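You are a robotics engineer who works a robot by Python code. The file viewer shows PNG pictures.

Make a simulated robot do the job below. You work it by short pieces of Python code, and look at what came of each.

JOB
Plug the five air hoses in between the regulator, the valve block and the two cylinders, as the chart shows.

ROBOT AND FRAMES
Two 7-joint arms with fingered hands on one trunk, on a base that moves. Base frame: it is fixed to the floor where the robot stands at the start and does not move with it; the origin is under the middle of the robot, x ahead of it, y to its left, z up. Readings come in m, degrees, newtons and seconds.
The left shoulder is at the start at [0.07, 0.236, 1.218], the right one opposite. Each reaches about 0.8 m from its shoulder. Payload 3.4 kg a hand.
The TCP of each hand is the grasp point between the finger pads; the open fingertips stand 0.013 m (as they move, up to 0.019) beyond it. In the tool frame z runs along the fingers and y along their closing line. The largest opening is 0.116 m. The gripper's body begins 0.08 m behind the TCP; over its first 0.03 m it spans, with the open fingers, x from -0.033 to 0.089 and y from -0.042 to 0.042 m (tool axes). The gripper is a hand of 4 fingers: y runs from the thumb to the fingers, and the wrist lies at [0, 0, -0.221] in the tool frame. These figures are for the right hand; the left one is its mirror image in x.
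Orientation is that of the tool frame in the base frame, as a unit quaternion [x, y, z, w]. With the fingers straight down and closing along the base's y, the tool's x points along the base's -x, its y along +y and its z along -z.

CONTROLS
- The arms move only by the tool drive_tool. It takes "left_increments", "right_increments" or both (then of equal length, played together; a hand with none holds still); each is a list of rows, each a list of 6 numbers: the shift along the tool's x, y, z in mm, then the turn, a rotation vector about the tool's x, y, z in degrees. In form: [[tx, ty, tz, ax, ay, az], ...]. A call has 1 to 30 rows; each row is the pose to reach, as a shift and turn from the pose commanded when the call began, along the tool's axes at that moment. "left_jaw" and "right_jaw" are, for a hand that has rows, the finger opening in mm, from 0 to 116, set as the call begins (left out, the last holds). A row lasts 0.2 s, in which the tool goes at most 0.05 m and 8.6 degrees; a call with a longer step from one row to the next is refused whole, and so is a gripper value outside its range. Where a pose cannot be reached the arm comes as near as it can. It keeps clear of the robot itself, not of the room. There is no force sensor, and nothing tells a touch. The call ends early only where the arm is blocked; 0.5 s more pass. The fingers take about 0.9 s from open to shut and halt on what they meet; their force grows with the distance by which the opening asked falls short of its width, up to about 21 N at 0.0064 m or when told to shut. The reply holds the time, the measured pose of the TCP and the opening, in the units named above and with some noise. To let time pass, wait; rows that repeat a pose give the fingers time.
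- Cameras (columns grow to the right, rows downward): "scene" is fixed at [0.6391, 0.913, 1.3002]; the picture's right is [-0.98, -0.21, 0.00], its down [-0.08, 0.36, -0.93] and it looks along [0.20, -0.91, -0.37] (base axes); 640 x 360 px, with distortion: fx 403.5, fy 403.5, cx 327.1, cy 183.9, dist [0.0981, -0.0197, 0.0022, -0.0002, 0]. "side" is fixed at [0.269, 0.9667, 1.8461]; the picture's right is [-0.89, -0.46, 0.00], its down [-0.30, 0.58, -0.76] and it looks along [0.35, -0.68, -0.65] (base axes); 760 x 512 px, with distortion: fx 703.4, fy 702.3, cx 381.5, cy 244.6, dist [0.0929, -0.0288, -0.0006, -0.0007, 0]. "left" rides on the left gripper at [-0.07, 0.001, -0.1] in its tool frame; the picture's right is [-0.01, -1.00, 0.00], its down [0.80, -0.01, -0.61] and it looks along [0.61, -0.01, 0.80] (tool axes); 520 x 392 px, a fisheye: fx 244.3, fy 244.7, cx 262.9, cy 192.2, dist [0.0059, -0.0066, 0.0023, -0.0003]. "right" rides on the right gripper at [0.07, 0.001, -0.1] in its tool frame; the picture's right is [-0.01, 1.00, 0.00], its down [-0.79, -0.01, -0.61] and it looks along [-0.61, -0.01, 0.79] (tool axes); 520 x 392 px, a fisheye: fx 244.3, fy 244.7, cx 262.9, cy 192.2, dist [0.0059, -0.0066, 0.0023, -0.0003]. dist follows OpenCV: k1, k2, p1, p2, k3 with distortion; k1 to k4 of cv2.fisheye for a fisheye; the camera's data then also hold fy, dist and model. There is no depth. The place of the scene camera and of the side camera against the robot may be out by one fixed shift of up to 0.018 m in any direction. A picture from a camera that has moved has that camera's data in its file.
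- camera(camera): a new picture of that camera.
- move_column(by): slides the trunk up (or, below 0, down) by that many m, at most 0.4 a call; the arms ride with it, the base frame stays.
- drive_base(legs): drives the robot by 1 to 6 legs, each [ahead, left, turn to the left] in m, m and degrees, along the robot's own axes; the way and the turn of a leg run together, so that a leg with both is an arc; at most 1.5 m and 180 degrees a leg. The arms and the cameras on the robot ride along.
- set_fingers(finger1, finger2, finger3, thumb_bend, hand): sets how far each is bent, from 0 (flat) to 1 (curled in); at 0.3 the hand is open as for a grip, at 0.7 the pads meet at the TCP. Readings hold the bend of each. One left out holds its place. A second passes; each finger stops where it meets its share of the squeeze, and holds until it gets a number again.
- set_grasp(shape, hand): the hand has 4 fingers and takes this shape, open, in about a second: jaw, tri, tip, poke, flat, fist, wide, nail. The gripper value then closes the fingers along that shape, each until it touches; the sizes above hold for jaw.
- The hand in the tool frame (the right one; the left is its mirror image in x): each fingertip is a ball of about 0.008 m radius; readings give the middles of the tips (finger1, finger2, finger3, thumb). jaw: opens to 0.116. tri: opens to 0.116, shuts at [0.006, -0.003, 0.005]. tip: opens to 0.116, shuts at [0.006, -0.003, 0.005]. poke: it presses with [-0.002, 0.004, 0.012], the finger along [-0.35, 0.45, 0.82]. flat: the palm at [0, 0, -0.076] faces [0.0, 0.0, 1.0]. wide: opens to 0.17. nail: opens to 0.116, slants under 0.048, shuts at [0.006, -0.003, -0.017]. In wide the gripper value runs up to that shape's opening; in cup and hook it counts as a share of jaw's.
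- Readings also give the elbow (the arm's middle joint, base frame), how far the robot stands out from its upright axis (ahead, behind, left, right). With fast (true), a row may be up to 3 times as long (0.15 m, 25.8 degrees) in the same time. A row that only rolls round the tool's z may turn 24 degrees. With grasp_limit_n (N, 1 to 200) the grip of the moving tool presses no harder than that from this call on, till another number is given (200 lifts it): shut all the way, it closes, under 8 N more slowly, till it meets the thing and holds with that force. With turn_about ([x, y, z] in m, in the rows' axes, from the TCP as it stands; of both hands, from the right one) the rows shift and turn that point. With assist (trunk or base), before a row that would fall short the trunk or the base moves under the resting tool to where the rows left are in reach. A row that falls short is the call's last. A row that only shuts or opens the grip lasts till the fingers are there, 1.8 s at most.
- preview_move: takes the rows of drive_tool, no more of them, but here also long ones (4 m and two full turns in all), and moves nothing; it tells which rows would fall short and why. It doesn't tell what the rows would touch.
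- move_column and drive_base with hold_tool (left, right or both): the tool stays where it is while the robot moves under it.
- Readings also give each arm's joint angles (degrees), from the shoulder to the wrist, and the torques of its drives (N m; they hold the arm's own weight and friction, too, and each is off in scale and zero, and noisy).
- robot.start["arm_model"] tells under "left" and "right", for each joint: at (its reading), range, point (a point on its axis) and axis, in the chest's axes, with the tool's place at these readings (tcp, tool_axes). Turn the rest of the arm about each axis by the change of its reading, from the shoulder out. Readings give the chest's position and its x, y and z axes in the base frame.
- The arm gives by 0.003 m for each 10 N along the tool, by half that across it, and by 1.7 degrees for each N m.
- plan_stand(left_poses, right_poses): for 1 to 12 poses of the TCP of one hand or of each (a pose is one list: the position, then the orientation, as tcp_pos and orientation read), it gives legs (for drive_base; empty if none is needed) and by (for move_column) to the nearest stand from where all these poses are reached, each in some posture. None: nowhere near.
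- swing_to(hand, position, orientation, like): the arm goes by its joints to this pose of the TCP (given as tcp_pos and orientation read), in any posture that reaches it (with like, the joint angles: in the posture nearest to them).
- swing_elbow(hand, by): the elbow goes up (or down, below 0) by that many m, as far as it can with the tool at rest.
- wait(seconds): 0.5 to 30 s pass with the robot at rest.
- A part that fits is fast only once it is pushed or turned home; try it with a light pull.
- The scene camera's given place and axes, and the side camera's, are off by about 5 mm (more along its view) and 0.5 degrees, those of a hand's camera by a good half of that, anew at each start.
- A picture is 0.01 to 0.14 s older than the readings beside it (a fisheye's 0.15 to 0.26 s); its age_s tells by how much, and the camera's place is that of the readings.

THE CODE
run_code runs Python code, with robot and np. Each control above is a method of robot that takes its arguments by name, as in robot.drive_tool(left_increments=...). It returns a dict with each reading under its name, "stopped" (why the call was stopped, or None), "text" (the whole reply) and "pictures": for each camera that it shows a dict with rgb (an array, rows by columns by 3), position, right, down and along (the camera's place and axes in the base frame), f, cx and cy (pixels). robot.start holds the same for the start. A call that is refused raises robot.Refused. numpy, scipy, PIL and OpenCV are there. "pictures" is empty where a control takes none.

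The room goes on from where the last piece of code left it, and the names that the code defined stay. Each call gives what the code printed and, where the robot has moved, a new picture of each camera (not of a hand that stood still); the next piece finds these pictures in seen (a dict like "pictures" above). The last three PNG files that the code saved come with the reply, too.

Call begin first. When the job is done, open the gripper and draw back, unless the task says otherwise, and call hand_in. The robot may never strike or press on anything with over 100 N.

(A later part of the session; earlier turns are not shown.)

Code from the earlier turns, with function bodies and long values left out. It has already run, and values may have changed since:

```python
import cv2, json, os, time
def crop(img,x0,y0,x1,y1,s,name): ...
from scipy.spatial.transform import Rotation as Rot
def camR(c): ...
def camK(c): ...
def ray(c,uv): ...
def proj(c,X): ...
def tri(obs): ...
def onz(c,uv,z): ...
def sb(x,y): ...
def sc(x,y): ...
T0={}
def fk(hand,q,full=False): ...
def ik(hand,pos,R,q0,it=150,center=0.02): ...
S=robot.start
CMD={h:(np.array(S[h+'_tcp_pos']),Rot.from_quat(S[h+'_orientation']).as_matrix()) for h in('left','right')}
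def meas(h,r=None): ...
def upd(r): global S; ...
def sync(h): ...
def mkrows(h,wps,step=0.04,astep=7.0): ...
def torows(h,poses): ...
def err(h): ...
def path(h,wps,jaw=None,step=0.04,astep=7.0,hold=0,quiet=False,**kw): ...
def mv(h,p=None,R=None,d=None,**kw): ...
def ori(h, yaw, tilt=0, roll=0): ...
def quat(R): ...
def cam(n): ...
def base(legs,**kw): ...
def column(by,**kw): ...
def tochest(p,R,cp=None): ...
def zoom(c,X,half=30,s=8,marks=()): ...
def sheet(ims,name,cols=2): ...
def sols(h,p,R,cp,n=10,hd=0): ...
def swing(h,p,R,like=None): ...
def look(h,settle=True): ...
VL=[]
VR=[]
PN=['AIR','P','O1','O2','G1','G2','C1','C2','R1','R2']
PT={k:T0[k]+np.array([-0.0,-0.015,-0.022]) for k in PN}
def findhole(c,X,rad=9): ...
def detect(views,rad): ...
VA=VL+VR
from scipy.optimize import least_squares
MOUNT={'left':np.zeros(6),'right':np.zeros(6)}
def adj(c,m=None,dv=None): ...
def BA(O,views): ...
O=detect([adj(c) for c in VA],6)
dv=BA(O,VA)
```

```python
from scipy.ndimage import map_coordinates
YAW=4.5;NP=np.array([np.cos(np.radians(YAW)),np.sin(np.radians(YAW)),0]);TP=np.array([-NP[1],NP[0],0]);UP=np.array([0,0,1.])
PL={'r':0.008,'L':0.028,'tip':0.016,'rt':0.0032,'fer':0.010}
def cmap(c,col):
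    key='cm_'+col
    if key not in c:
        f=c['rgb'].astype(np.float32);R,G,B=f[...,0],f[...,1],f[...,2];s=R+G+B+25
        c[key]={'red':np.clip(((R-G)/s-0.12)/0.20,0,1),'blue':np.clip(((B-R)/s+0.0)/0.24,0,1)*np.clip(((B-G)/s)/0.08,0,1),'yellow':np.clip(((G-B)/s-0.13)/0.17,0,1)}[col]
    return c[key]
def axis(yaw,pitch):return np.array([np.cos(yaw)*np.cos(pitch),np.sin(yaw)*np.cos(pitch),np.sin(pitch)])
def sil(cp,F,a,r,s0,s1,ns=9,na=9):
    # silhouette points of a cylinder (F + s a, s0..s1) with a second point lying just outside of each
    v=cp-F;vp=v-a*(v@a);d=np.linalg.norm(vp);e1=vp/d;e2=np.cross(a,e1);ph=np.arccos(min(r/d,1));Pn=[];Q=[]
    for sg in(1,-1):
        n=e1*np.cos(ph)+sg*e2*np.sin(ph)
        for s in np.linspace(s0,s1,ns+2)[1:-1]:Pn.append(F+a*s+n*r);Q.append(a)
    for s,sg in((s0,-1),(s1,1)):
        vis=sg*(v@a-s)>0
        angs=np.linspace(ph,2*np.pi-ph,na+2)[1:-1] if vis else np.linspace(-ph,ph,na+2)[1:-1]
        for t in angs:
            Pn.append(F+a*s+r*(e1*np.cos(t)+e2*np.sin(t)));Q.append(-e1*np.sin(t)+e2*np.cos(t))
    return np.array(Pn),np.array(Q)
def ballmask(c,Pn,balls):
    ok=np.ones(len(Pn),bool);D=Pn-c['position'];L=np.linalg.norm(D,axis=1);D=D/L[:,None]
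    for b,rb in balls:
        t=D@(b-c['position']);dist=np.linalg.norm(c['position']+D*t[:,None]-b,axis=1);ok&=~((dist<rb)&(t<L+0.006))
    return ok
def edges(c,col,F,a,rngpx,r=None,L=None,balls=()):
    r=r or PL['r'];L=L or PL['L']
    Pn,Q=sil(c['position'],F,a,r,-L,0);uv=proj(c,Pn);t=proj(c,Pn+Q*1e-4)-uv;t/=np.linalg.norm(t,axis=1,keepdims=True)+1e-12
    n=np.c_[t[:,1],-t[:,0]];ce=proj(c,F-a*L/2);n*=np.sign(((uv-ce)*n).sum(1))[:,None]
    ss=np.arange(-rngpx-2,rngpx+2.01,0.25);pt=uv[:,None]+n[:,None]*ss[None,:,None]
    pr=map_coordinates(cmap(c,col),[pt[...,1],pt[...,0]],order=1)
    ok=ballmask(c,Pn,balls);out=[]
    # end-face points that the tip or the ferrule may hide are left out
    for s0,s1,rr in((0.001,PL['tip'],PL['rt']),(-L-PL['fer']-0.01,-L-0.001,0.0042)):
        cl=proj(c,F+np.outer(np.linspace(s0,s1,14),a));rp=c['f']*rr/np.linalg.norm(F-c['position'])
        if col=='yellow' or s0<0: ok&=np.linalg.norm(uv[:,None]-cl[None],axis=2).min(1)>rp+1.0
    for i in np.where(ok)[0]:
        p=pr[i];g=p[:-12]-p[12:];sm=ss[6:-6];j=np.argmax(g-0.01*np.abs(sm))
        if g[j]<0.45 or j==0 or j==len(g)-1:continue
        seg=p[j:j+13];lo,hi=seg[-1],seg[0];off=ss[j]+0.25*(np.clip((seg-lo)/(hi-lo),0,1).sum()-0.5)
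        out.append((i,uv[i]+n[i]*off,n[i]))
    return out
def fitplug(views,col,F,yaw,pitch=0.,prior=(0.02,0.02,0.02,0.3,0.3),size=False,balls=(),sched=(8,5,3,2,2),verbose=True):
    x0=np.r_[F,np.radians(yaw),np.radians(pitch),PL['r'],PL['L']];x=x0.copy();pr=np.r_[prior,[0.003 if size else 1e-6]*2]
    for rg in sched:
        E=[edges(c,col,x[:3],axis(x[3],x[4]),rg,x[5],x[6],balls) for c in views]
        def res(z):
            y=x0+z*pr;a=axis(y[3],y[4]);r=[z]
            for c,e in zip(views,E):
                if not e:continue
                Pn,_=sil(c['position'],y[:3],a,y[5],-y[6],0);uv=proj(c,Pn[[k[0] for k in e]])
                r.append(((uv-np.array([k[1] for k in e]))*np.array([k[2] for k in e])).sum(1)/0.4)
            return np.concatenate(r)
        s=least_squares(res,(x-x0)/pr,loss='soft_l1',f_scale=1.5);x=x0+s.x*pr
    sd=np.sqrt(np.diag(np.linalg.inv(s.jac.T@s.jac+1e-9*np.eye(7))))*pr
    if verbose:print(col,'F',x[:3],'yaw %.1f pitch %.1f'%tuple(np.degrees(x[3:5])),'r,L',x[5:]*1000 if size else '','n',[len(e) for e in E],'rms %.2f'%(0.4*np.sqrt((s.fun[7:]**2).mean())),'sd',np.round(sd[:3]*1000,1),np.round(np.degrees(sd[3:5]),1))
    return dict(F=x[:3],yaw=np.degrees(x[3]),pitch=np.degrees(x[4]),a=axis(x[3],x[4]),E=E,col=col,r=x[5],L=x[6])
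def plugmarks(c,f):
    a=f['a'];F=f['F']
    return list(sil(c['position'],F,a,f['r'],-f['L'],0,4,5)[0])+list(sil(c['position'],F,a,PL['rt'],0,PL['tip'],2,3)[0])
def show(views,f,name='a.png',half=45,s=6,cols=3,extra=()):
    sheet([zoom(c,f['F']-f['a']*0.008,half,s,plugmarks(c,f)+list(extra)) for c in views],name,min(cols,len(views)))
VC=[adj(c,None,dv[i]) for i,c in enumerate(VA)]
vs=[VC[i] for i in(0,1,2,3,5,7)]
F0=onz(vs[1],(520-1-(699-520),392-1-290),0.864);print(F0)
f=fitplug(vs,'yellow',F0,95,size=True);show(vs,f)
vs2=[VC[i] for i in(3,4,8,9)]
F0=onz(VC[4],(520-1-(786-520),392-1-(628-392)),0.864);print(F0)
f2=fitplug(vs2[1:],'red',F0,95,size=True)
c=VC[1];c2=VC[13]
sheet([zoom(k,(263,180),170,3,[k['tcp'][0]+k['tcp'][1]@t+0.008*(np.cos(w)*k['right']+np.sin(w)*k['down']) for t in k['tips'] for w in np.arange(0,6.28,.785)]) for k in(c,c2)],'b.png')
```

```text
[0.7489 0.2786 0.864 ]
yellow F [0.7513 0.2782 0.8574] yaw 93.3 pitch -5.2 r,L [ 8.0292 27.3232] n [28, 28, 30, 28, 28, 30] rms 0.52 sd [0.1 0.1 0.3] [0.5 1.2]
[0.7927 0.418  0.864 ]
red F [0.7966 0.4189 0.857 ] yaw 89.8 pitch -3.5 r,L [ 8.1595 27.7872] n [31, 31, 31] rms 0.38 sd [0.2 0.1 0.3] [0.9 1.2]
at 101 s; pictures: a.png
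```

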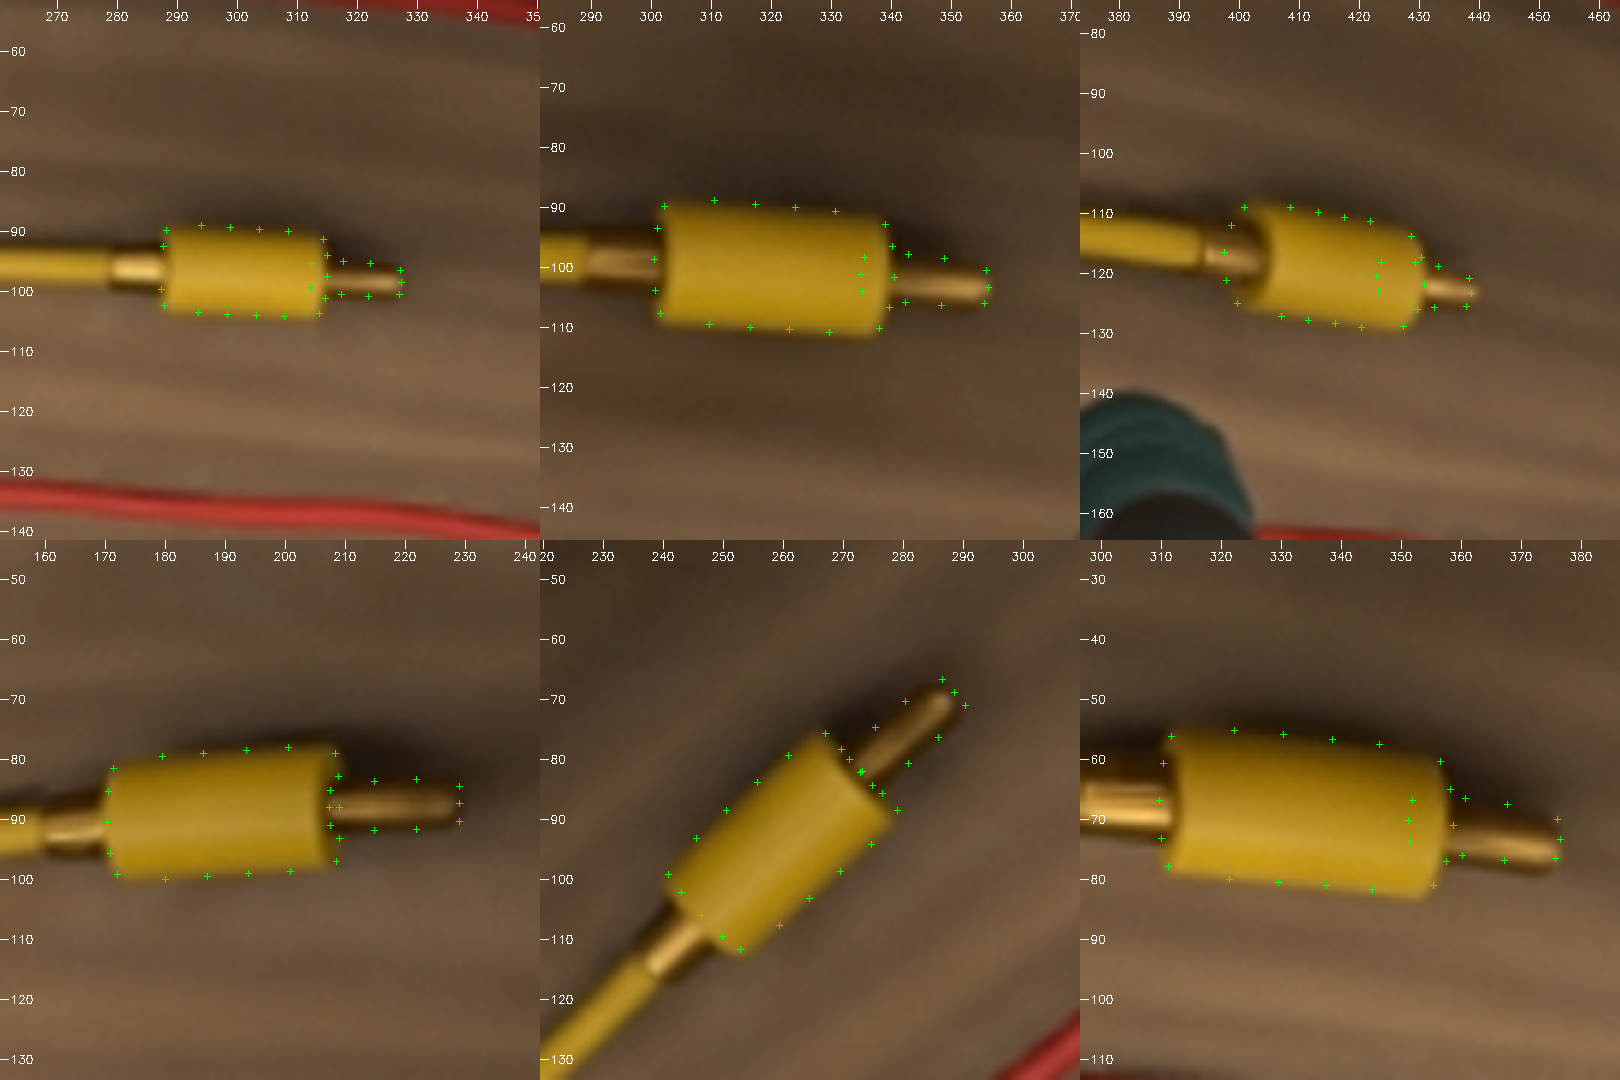

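View /workdir/runs/start0/b.png

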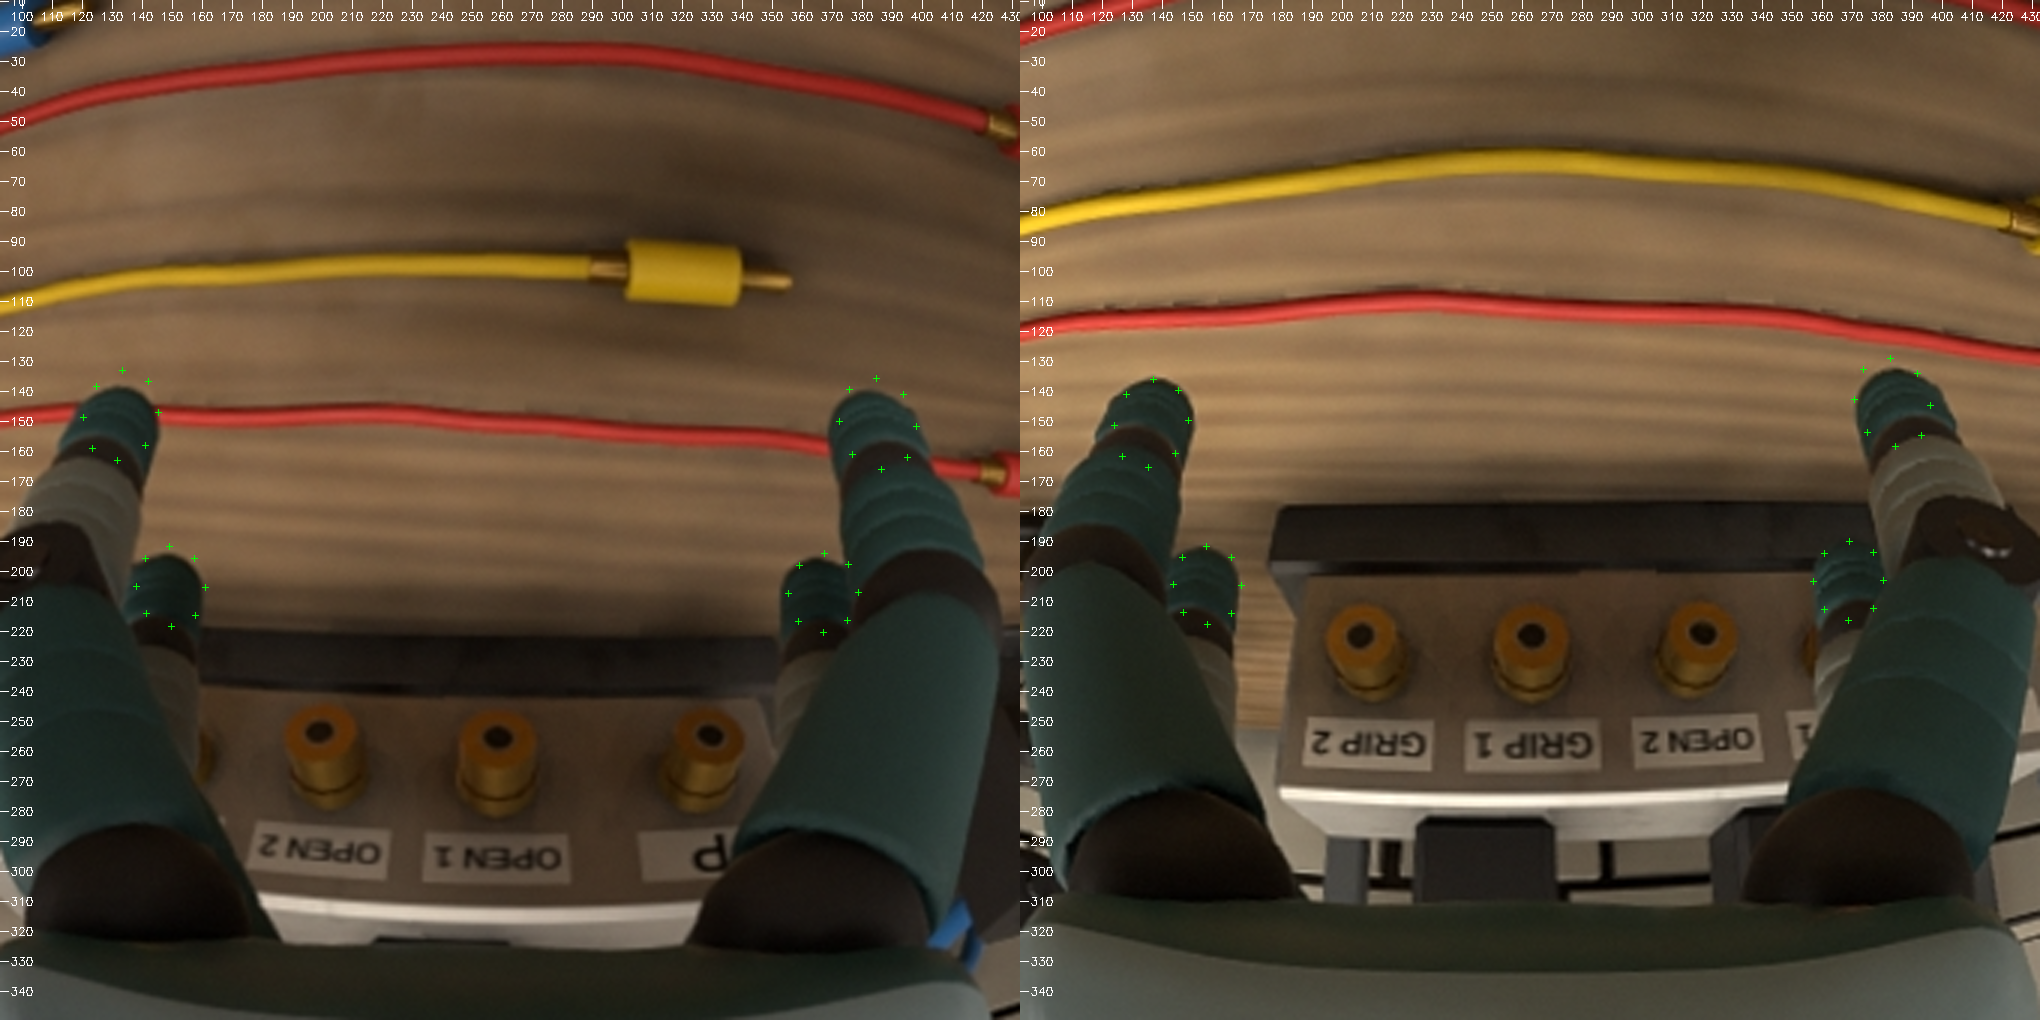

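```python
PL['L']=0.028
mv('right',[0.74,-0.30,1.08],ori('right',5))
rs=[robot.camera(camera='left') for i in range(8)]
print([r.keys() for r in rs[:1]])
print(np.array([np.r_[r['time_s'],r['left_tcp_pos'],r['pictures']['left']['position']] for r in rs]) if 'left_tcp_pos' in rs[0] else np.array([r['pictures']['left']['position'] for r in rs]))
rs=[robot.wait(seconds=0.5) for i in range(6)]
print(np.array([np.r_[r['time_s'],r['left_tcp_pos'],r['left_orientation']] for r in rs]))
mv('left',[0.78,0.39,0.98],ori('left',90),jaw=40)
```

```text
right at [ 0.7368 -0.299   1.0819] err [-3.2  1.   1.9] [-0.1 -0.   0. ] w 0.1157 q [90.7, 71.5, -94.3, 114.9, 88.6, -86.4, -51.8]
[dict_keys(['stopped', 'text', 'taken', 'pictures'])]
[[0.6095 0.3543 1.1994]
 [0.6095 0.3543 1.1994]
 [0.6095 0.3543 1.1994]
 [0.6095 0.3543 1.1994]
 [0.6095 0.3543 1.1994]
 [0.6095 0.3543 1.1994]
 [0.6095 0.3543 1.1994]
 [0.6095 0.3543 1.1994]]
[[104.4      0.6784   0.36     1.1004   0.999    0.044   -0.001    0.    ]
 [104.9      0.6784   0.36     1.1005   0.999    0.044   -0.001    0.    ]
 [105.4      0.6784   0.36     1.1005   0.999    0.044   -0.001    0.    ]
 [106.       0.6784   0.36     1.1005   0.999    0.044   -0.001    0.    ]
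 [106.5      0.6784   0.36     1.1005   0.999    0.044   -0.001    0.    ]
 [107.       0.6784   0.36     1.1005   0.999    0.044   -0.001    0.    ]]
left at [0.7788 0.3899 0.9798] err [-1.2 -0.1 -0.2] [-0.2 -0.1  0.2] w 0.0395 q [77.2, 69.8, -95.0, 92.9, 84.6, -73.0, 24.3]
at 110 s; pictures: scene, right, left, side
```

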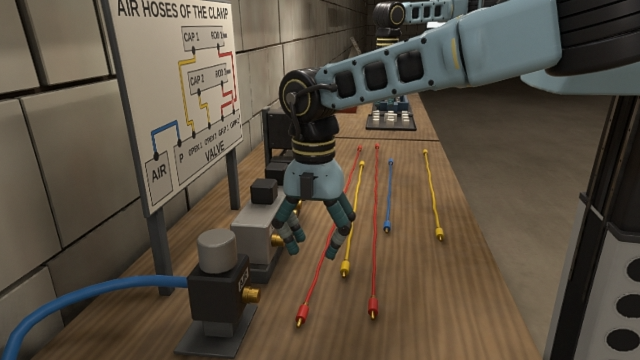

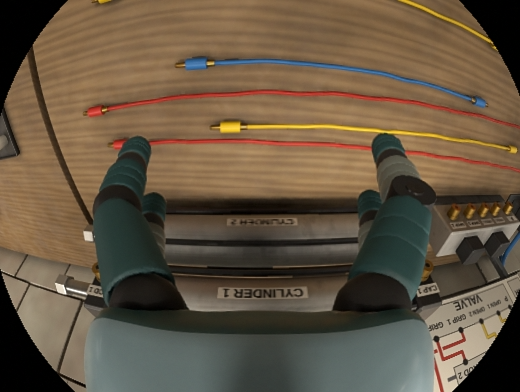

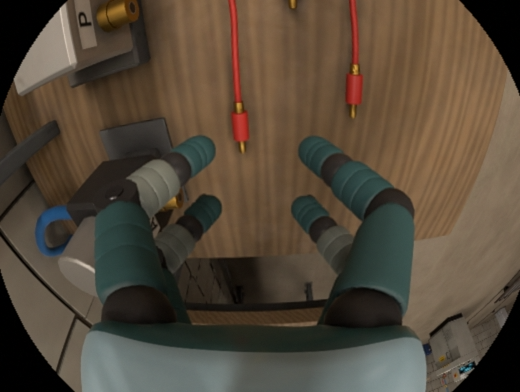

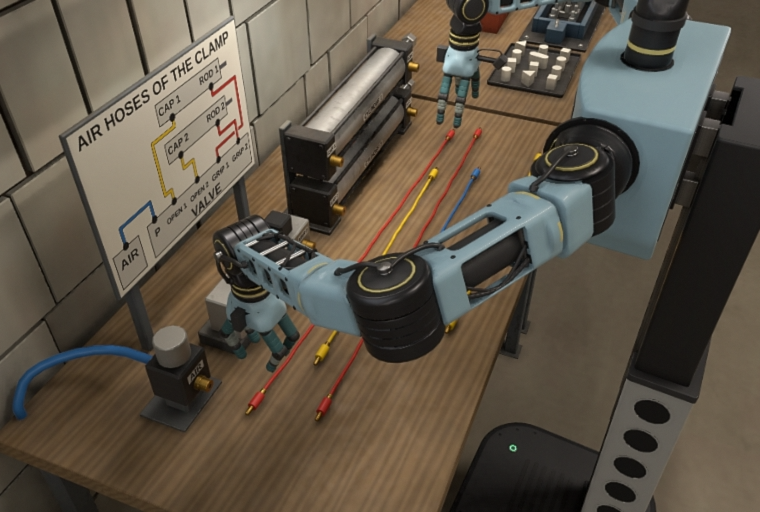

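```python
NOM={}
for h in('left','right'):
    vs=[c for c in VA if c['hand']==h]
    NOM[h]=(np.mean([c['tcp'][1].T@(c['position']-c['tcp'][0]) for c in vs],0),Rot.from_matrix([c['tcp'][1].T@camR(c).T for c in vs]).mean().as_matrix())
    print(h,NOM[h][0])
def look(h,settle=True):
    if settle: upd(robot.wait(seconds=0.5))
    c=dict(robot.camera(camera=h)['pictures'][h]);p,R=meas(h);t,Q=NOM[h]
    R2=camR(c).T@Q.T;Rm=Rot.from_matrix([R,R2]).mean().as_matrix();pm=(p+c['position']-R2@t)/2
    Rc=Rm@Q;c.update(position=pm+Rm@t,right=Rc[:,0],down=Rc[:,1],along=Rc[:,2],tcp=(pm,Rm),hand=h,tips=np.array(S[h+'_fingertips']),cmd=CMD[h])
    return adj(c)
def tipballs(c,r=0.010):return [(c['tcp'][0]+c['tcp'][1]@t,r) for t in c['tips']]
def tipmarks(c):return [b+0.008*(np.cos(w)*c['right']+np.sin(w)*c['down']) for b,_ in tipballs(c) for w in np.arange(0,6.28,.785)]
ZT=0.851
def lying(c,col,F,yaw,**kw):
    F=np.array(F,float);F[2]=ZT+0.008
    return fitplug([c],col,F,yaw,0,prior=(0.02,0.02,0.0004,0.3,0.01),**kw)
f=lying(look('left'),'red',f2['F'],90)
def gpose(f,sf=0.009):
    a=axis(np.radians(f['yaw']),0);p=f['F']-a*(sf+0.019);p[2]=ZT+0.008+0.005;return p
g=gpose(f)
mv('left',g+[0,0,0.03],ori('left',f['yaw']),jaw=36)
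c=look('left');f=lying(c,'red',f['F'],f['yaw']);print(gpose(f),c['tcp'][0])
sheet([zoom(c,(260,170),100,6,plugmarks(c,f)+tipmarks(c))],'a.png',1)
```

```text
left [-0.0696  0.001  -0.0992]
right [ 0.0697  0.0009 -0.0998]
red F [0.7962 0.4202 0.8591] yaw 92.3 pitch -0.2 r,L  n [31] rms 0.30 sd [0.2 0.2 0.4] [0.7 0.6]
left at [0.7953 0.3934 0.8944] err [-2.   1.2  0.4] [-0.3 -0.2 -0.2] w 0.0356 q [67.7, 59.9, -96.1, 77.7, 84.0, -62.6, 22.1]
red F [0.7953 0.4204 0.8588] yaw 92.4 pitch -0.3 r,L  n [33] rms 0.30 sd [0.1 0.3 0.3] [0.5 0.6]
[0.7965 0.3925 0.864 ] [0.7956 0.3925 0.8944]
at 112 s; pictures: scene, left, side, a.png
```

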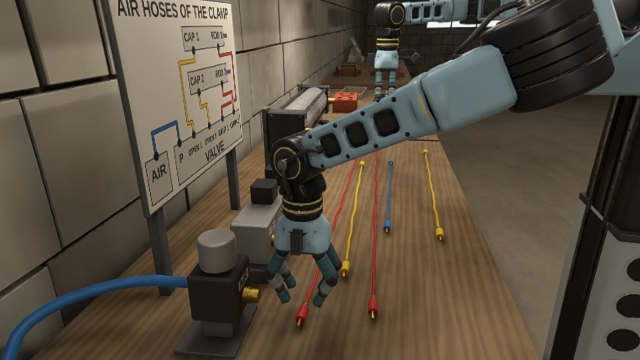

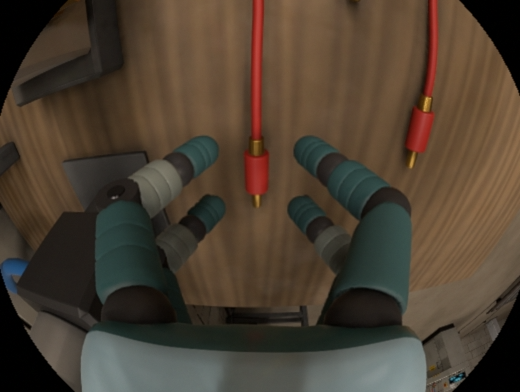

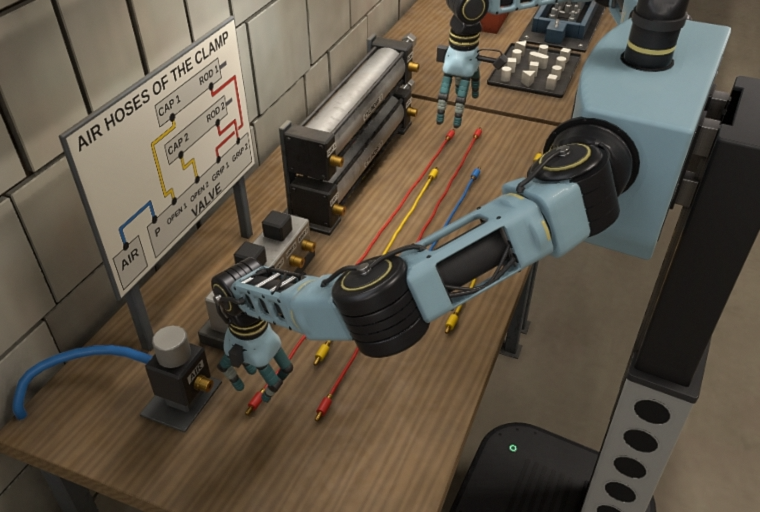

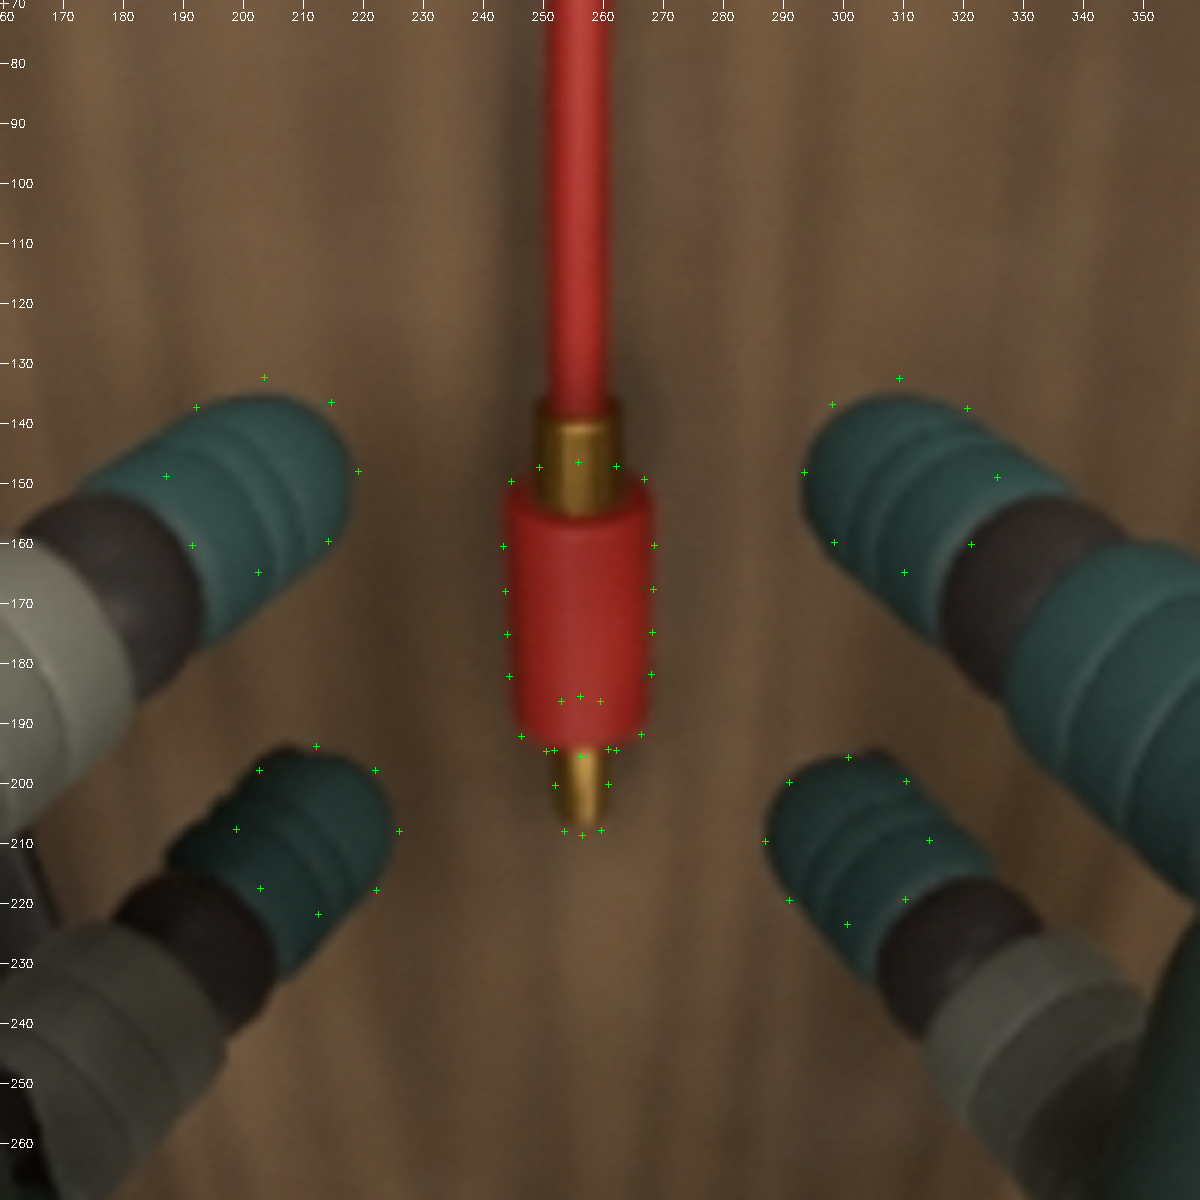

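```python
g=gpose(f)+np.array([0.0015,-0.0005,0])
for z in(0.872,0.868,0.866,0.865,0.864,0.863,0.862):
    r=mv('left',[g[0],g[1],z],quiet=True,step=0.012,hold=1)
    print(z,r['left_tcp_pos'],np.array(r['left_fingertips'])[:,2],r['left_width'],r['left_joint torques'])
c=look('left');f3=fitplug([c],'red',f['F'],f['yaw'],0,prior=(0.02,0.02,0.005,0.3,0.01))
sheet([zoom(c,(260,190),100,6,plugmarks(c,f3)+tipmarks(c))],'a.png',1)
```

```text
0.872 [0.7976, 0.392, 0.8717] [0.0035 0.0037 0.0041 0.005 ] 0.0356 [10.25, 3.07, 5.12, 2.02, 0.02, 0.05, 0.03]
0.868 [0.7968, 0.3914, 0.8682] [0.0035 0.0037 0.0041 0.005 ] 0.0356 [10.47, 2.79, 5.0, 1.43, 0.02, 0.02, -0.02]
0.866 [0.7962, 0.393, 0.8661] [0.0035 0.0037 0.0041 0.005 ] 0.0356 [10.43, 2.75, 5.1, 1.38, 0.04, 0.03, -0.02]
0.865 [0.7973, 0.392, 0.8643] [0.0035 0.0037 0.0041 0.005 ] 0.0356 [10.38, 2.82, 5.25, 1.41, 0.09, 0.03, -0.04]
0.864 [0.7982, 0.3921, 0.8642] [0.0035 0.0037 0.0041 0.005 ] 0.0356 [10.29, 2.64, 5.24, 1.4, 0.07, 0.01, -0.06]
0.863 [0.7983, 0.3921, 0.8639] [0.0035 0.0037 0.0041 0.005 ] 0.0356 [10.08, 2.39, 4.96, 1.57, 0.16, -0.03, -0.01]
0.862 [0.7982, 0.392, 0.8637] [0.0035 0.0037 0.0037 0.005 ] 0.0359 [9.65, 2.08, 4.28, 1.88, 0.17, 0.07, 0.0]
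red F [0.7957 0.4194 0.8586] yaw 92.7 pitch -0.4 r,L  n [31] rms 0.28 sd [0.1 0.4 0.4] [0.4 0.6]
at 117 s; pictures: scene, left, side, a.png
```

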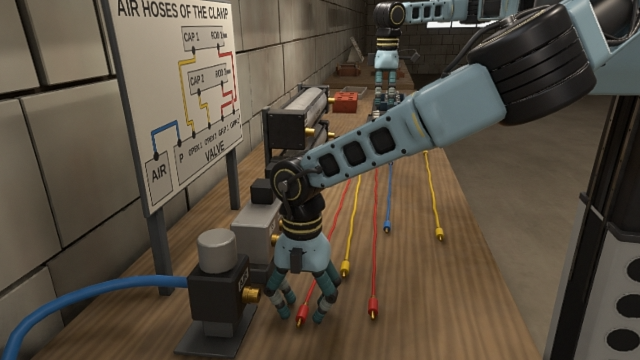

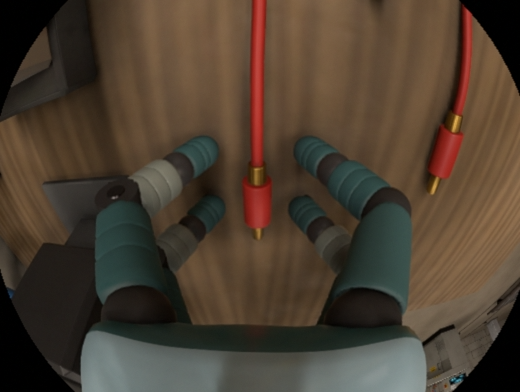

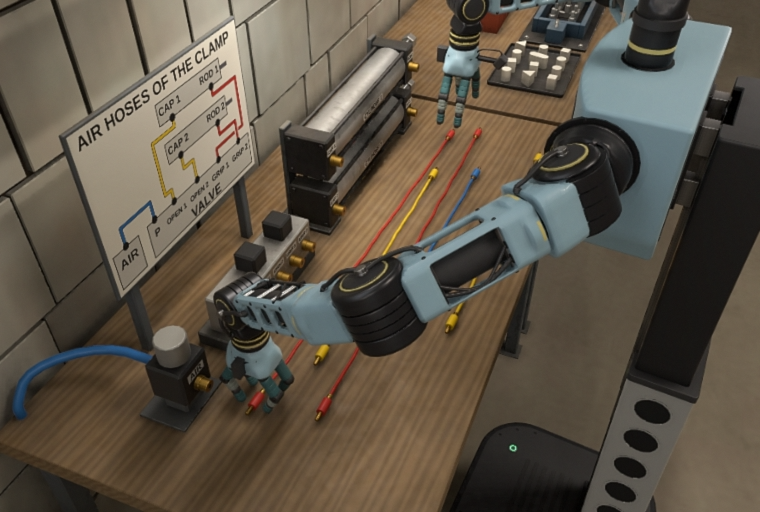

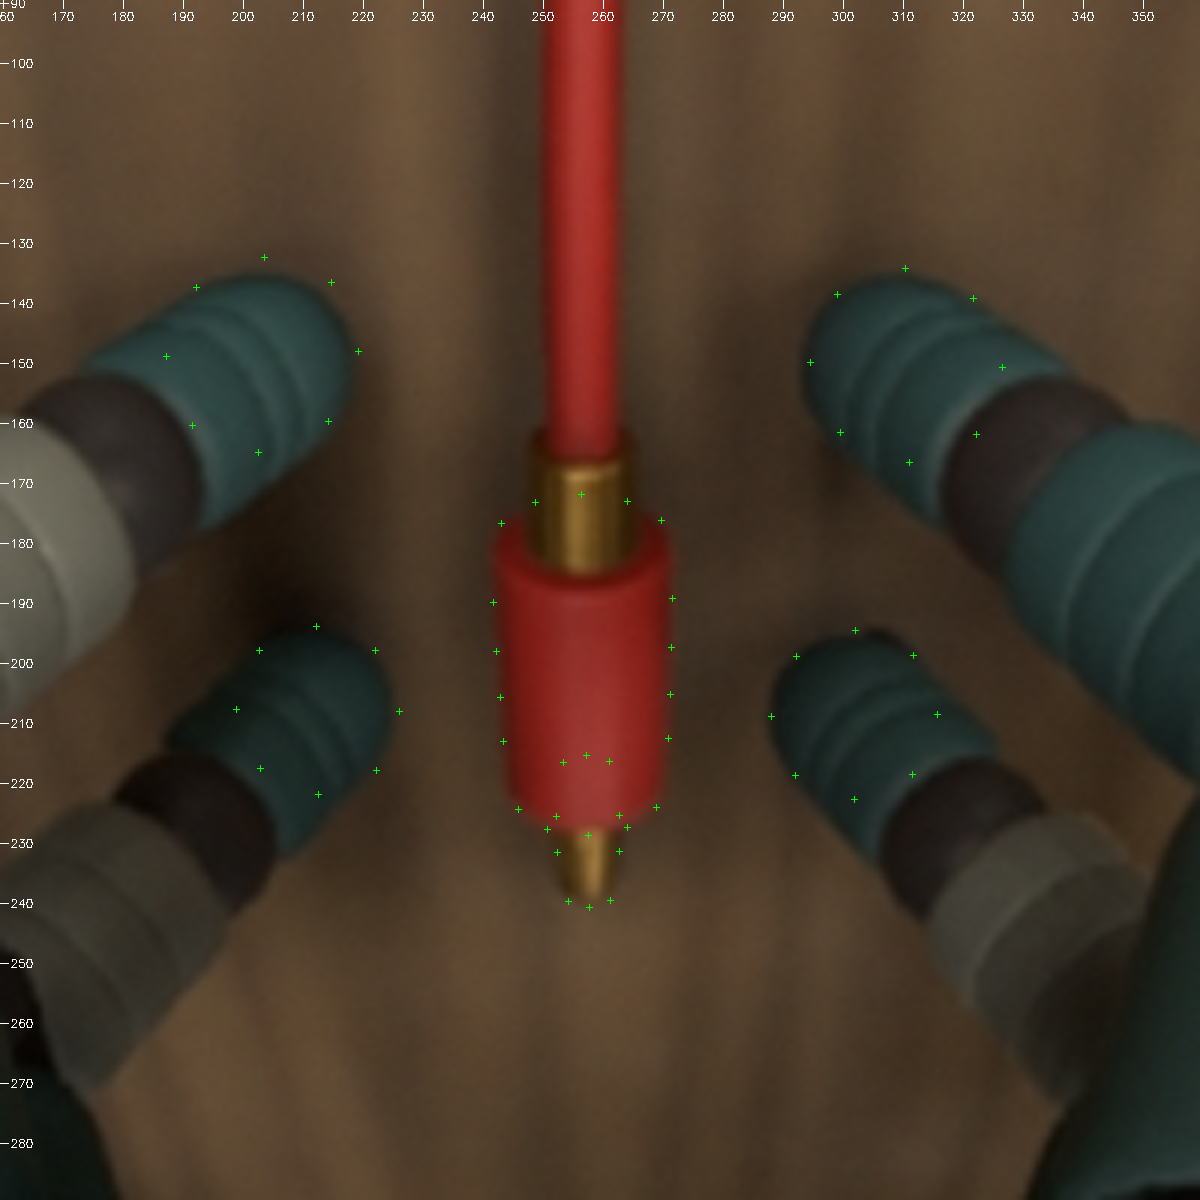

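```python
mv('left',[g[0],g[1],0.8642],quiet=True)
r=mv('left',jaw=20,hold=2);r=mv('left',jaw=0,hold=4)
print(r['left_fingertips'],r['left_bend'])
c1=look('left')
r=mv('left',d=[0,0,0.03],step=0.008);print(r['left_fingertips'],r['left_bend'])
c2=look('left')
sheet([zoom(c,(260,190),70,6,tipmarks(c)) for c in(c1,c2)],'a.png',2)
```

```text
left at [0.7984 0.3919 0.8641] err [ 0.4 -0.1 -0.1] [-0.2 -0.2 -0.3] w 0.0191 q [64.2, 56.4, -96.0, 72.4, 84.0, -59.2, 20.5]
left at [0.7972 0.3921 0.8646] err [-0.8  0.1  0.4] [-0.3 -0.3 -0.3] w 0.0015 q [64.3, 56.4, -96.0, 72.4, 84.1, -59.3, 20.5]
[[-0.0191, 0.0111, 0.0057], [0.0188, 0.0129, 0.0041], [0.0199, -0.0114, 0.0042], [-0.0182, -0.0092, 0.0057]] [0.69, 0.67, 0.67, 0.7]
left at [0.7964 0.3923 0.8943] err [-1.6  0.3  0.1] [-0.2 -0.4 -0.3] w 0.0014 q [67.4, 59.6, -96.1, 77.3, 83.8, -62.2, 22.1]
[[-0.0191, 0.0111, 0.0057], [0.0188, 0.0129, 0.0041], [0.0199, -0.0114, 0.0042], [-0.0182, -0.0092, 0.0057]] [0.69, 0.67, 0.67, 0.7]
at 124 s; pictures: scene, left, side, a.png
```

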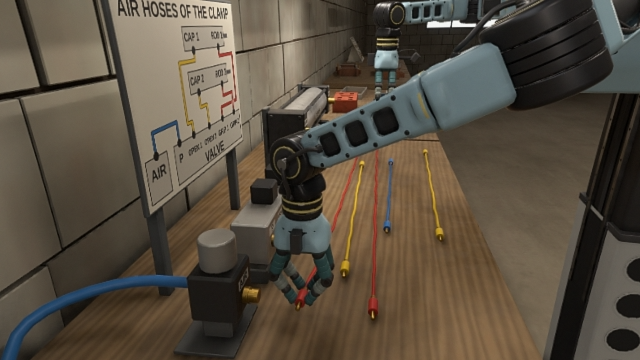

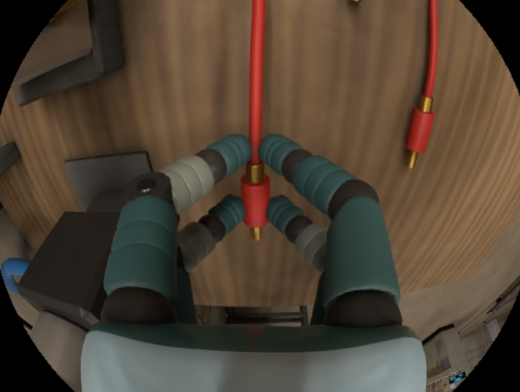

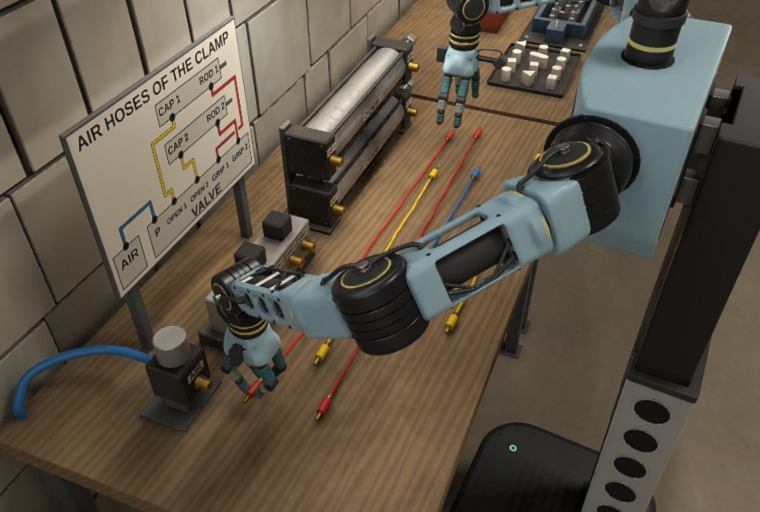

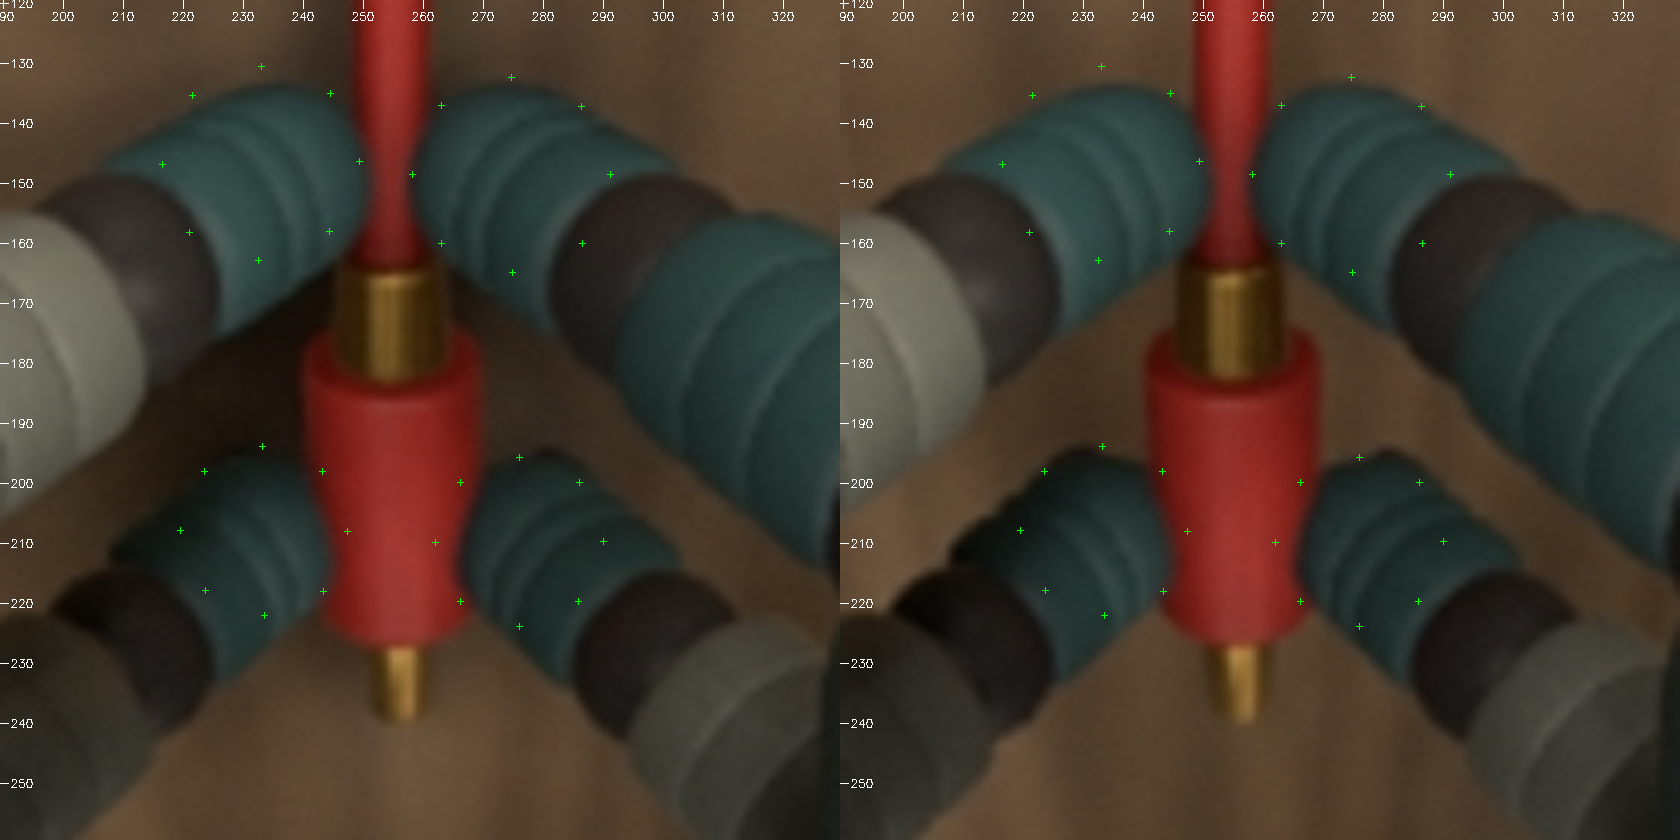

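```python
path('left',[([0.785,0.37,0.95],ori('left',70)),([0.77,0.30,0.97],ori('left',25)),([0.77,0.20,0.97],ori('left',YAW))],step=0.02,astep=5)
c3=cam('side');c4=look('left')
path('left',[([0.78,0.10,0.955],ori('left',YAW)),([0.80,0.073,0.925],ori('left',YAW))],step=0.02,astep=5)
c5=look('left')
sheet([c3['rgb'],c4['rgb']],'b.png',2)
sheet([zoom(c,(260,210),70,6) for c in(c2,c5)],'a.png',2)
```

```text
left at [0.7692 0.1994 0.97  ] err [-0.8 -0.6  0. ] [-0.1 -0.   0.2] w 0.0014 q [76.6, 49.2, -96.9, 101.9, 77.6, -75.1, -30.4]
left at [0.7995 0.0719 0.9249] err [-0.5 -1.1 -0.1] [0.1 0.  0.3] w 0.0014 q [72.7, 22.1, -97.7, 79.9, 76.0, -73.5, -24.3]
at 132 s; pictures: scene, left, side, b.png, a.png
```

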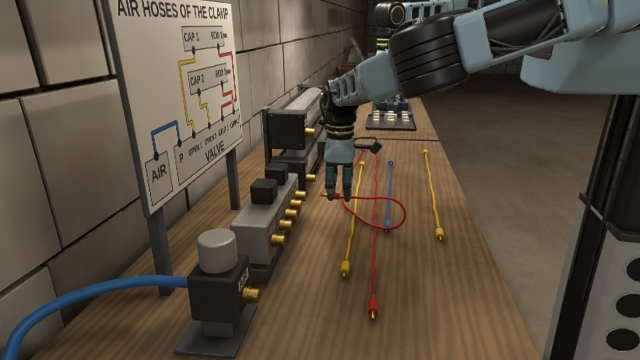

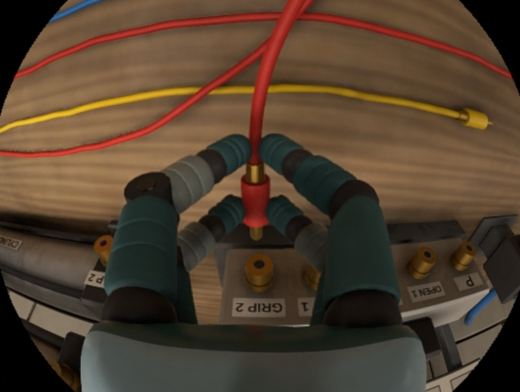

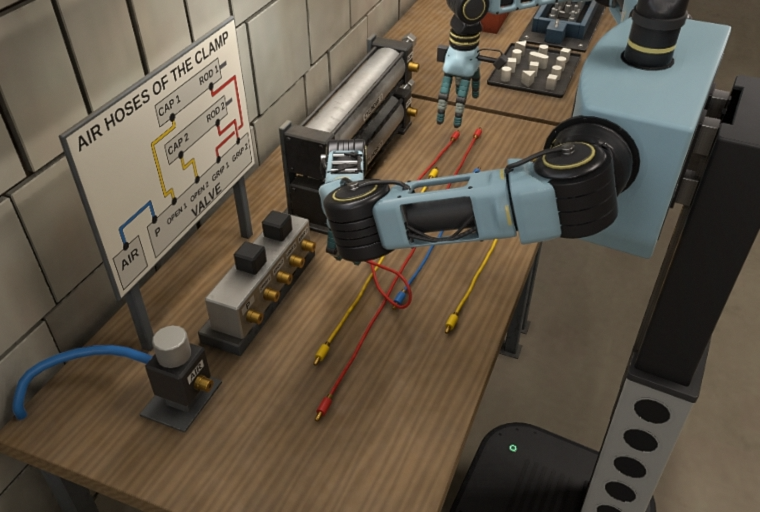

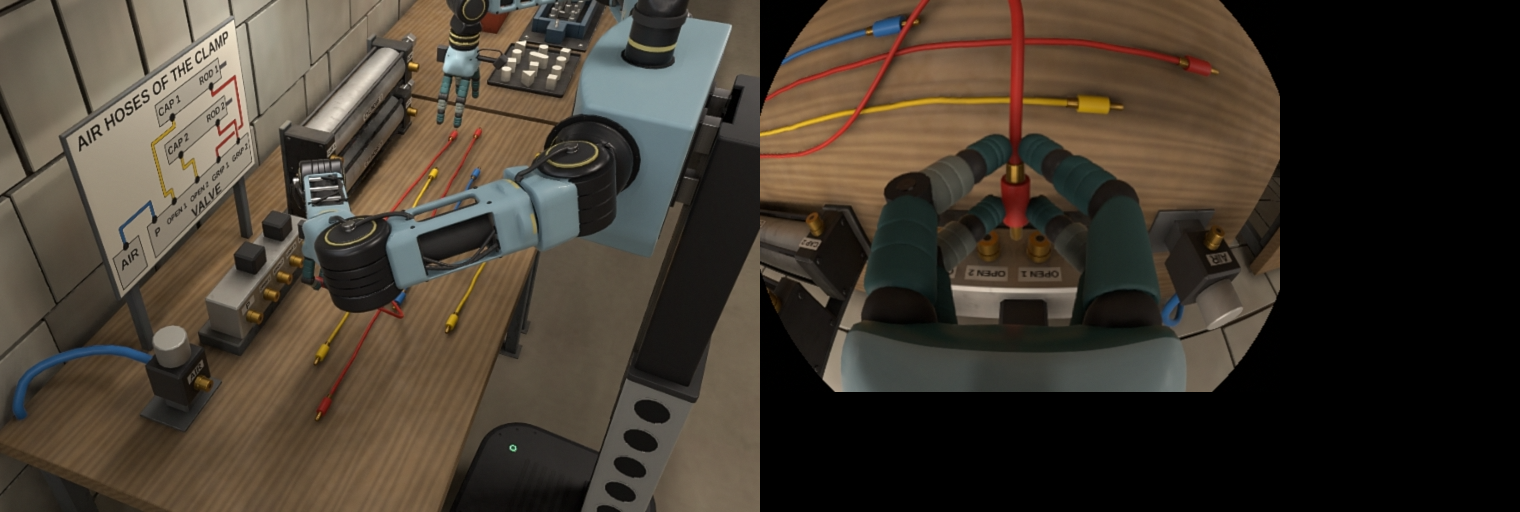

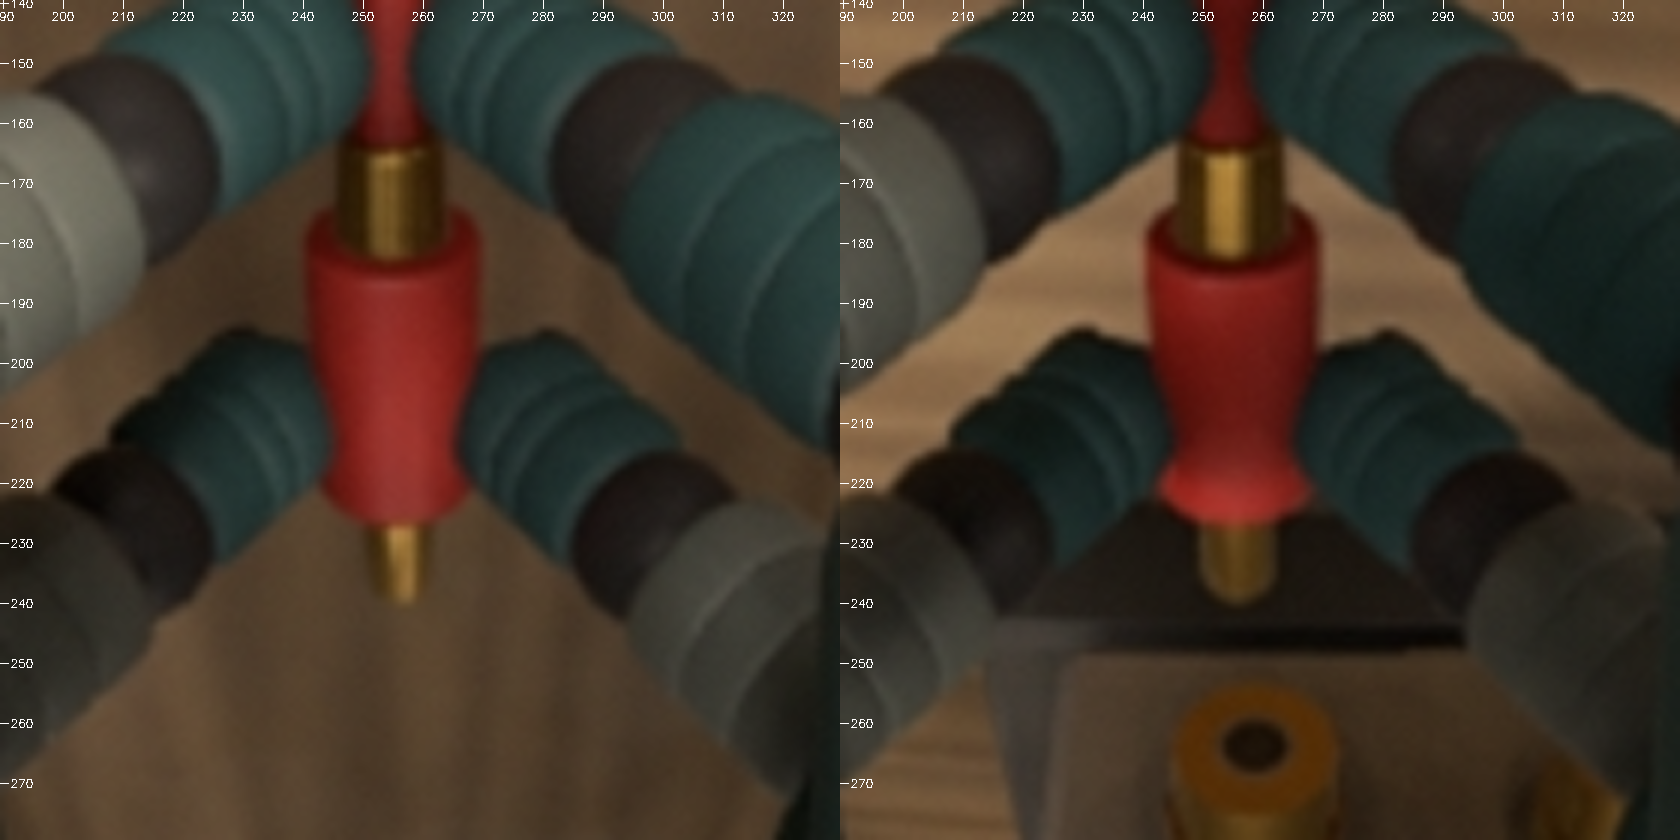

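```python
path('right',[([0.76,-0.16,0.98],ori('right',66,25)),([0.79,-0.06,0.895],ori('right',66,28))],jaw=60)
o=look('right');c=look('left',False)
def inhand(c,f):
    p,R=c['tcp'];return R.T@(f['F']-p),R.T@f['a']
p,R=c['tcp'];F0=p+R@np.array([0.028,0,0.005])
f=fitplug([c,o],'red',F0,YAW,0,prior=(0.005,0.005,0.005,0.1,0.1),balls=tipballs(c,0.0095),sched=(4,3,2,2));print(inhand(c,f))
sheet([zoom(c,f['F'],60,7,plugmarks(c,f)+[PT['G2']]),zoom(o,f['F']+0.01*NP,60,7,plugmarks(o,f)+[PT['G2']])],'a.png',2)
```

```text
right at [ 0.787  -0.0591  0.8941] err [-3.   0.9 -0.9] [-0.2  0.1  0. ] w 0.0596 q [66.6, 38.1, -102.1, 93.8, 70.8, -37.9, -95.4]
red F [0.8284 0.0741 0.92  ] yaw 5.0 pitch 1.4 r,L  n [17, 15] rms 0.51 sd [0.2 0.2 0.3] [0.6 1. ]
(array([0.0286, 0.0005, 0.0056]), array([ 0.9997, -0.0036, -0.0249]))
at 136 s; pictures: scene, right, side, a.png
```

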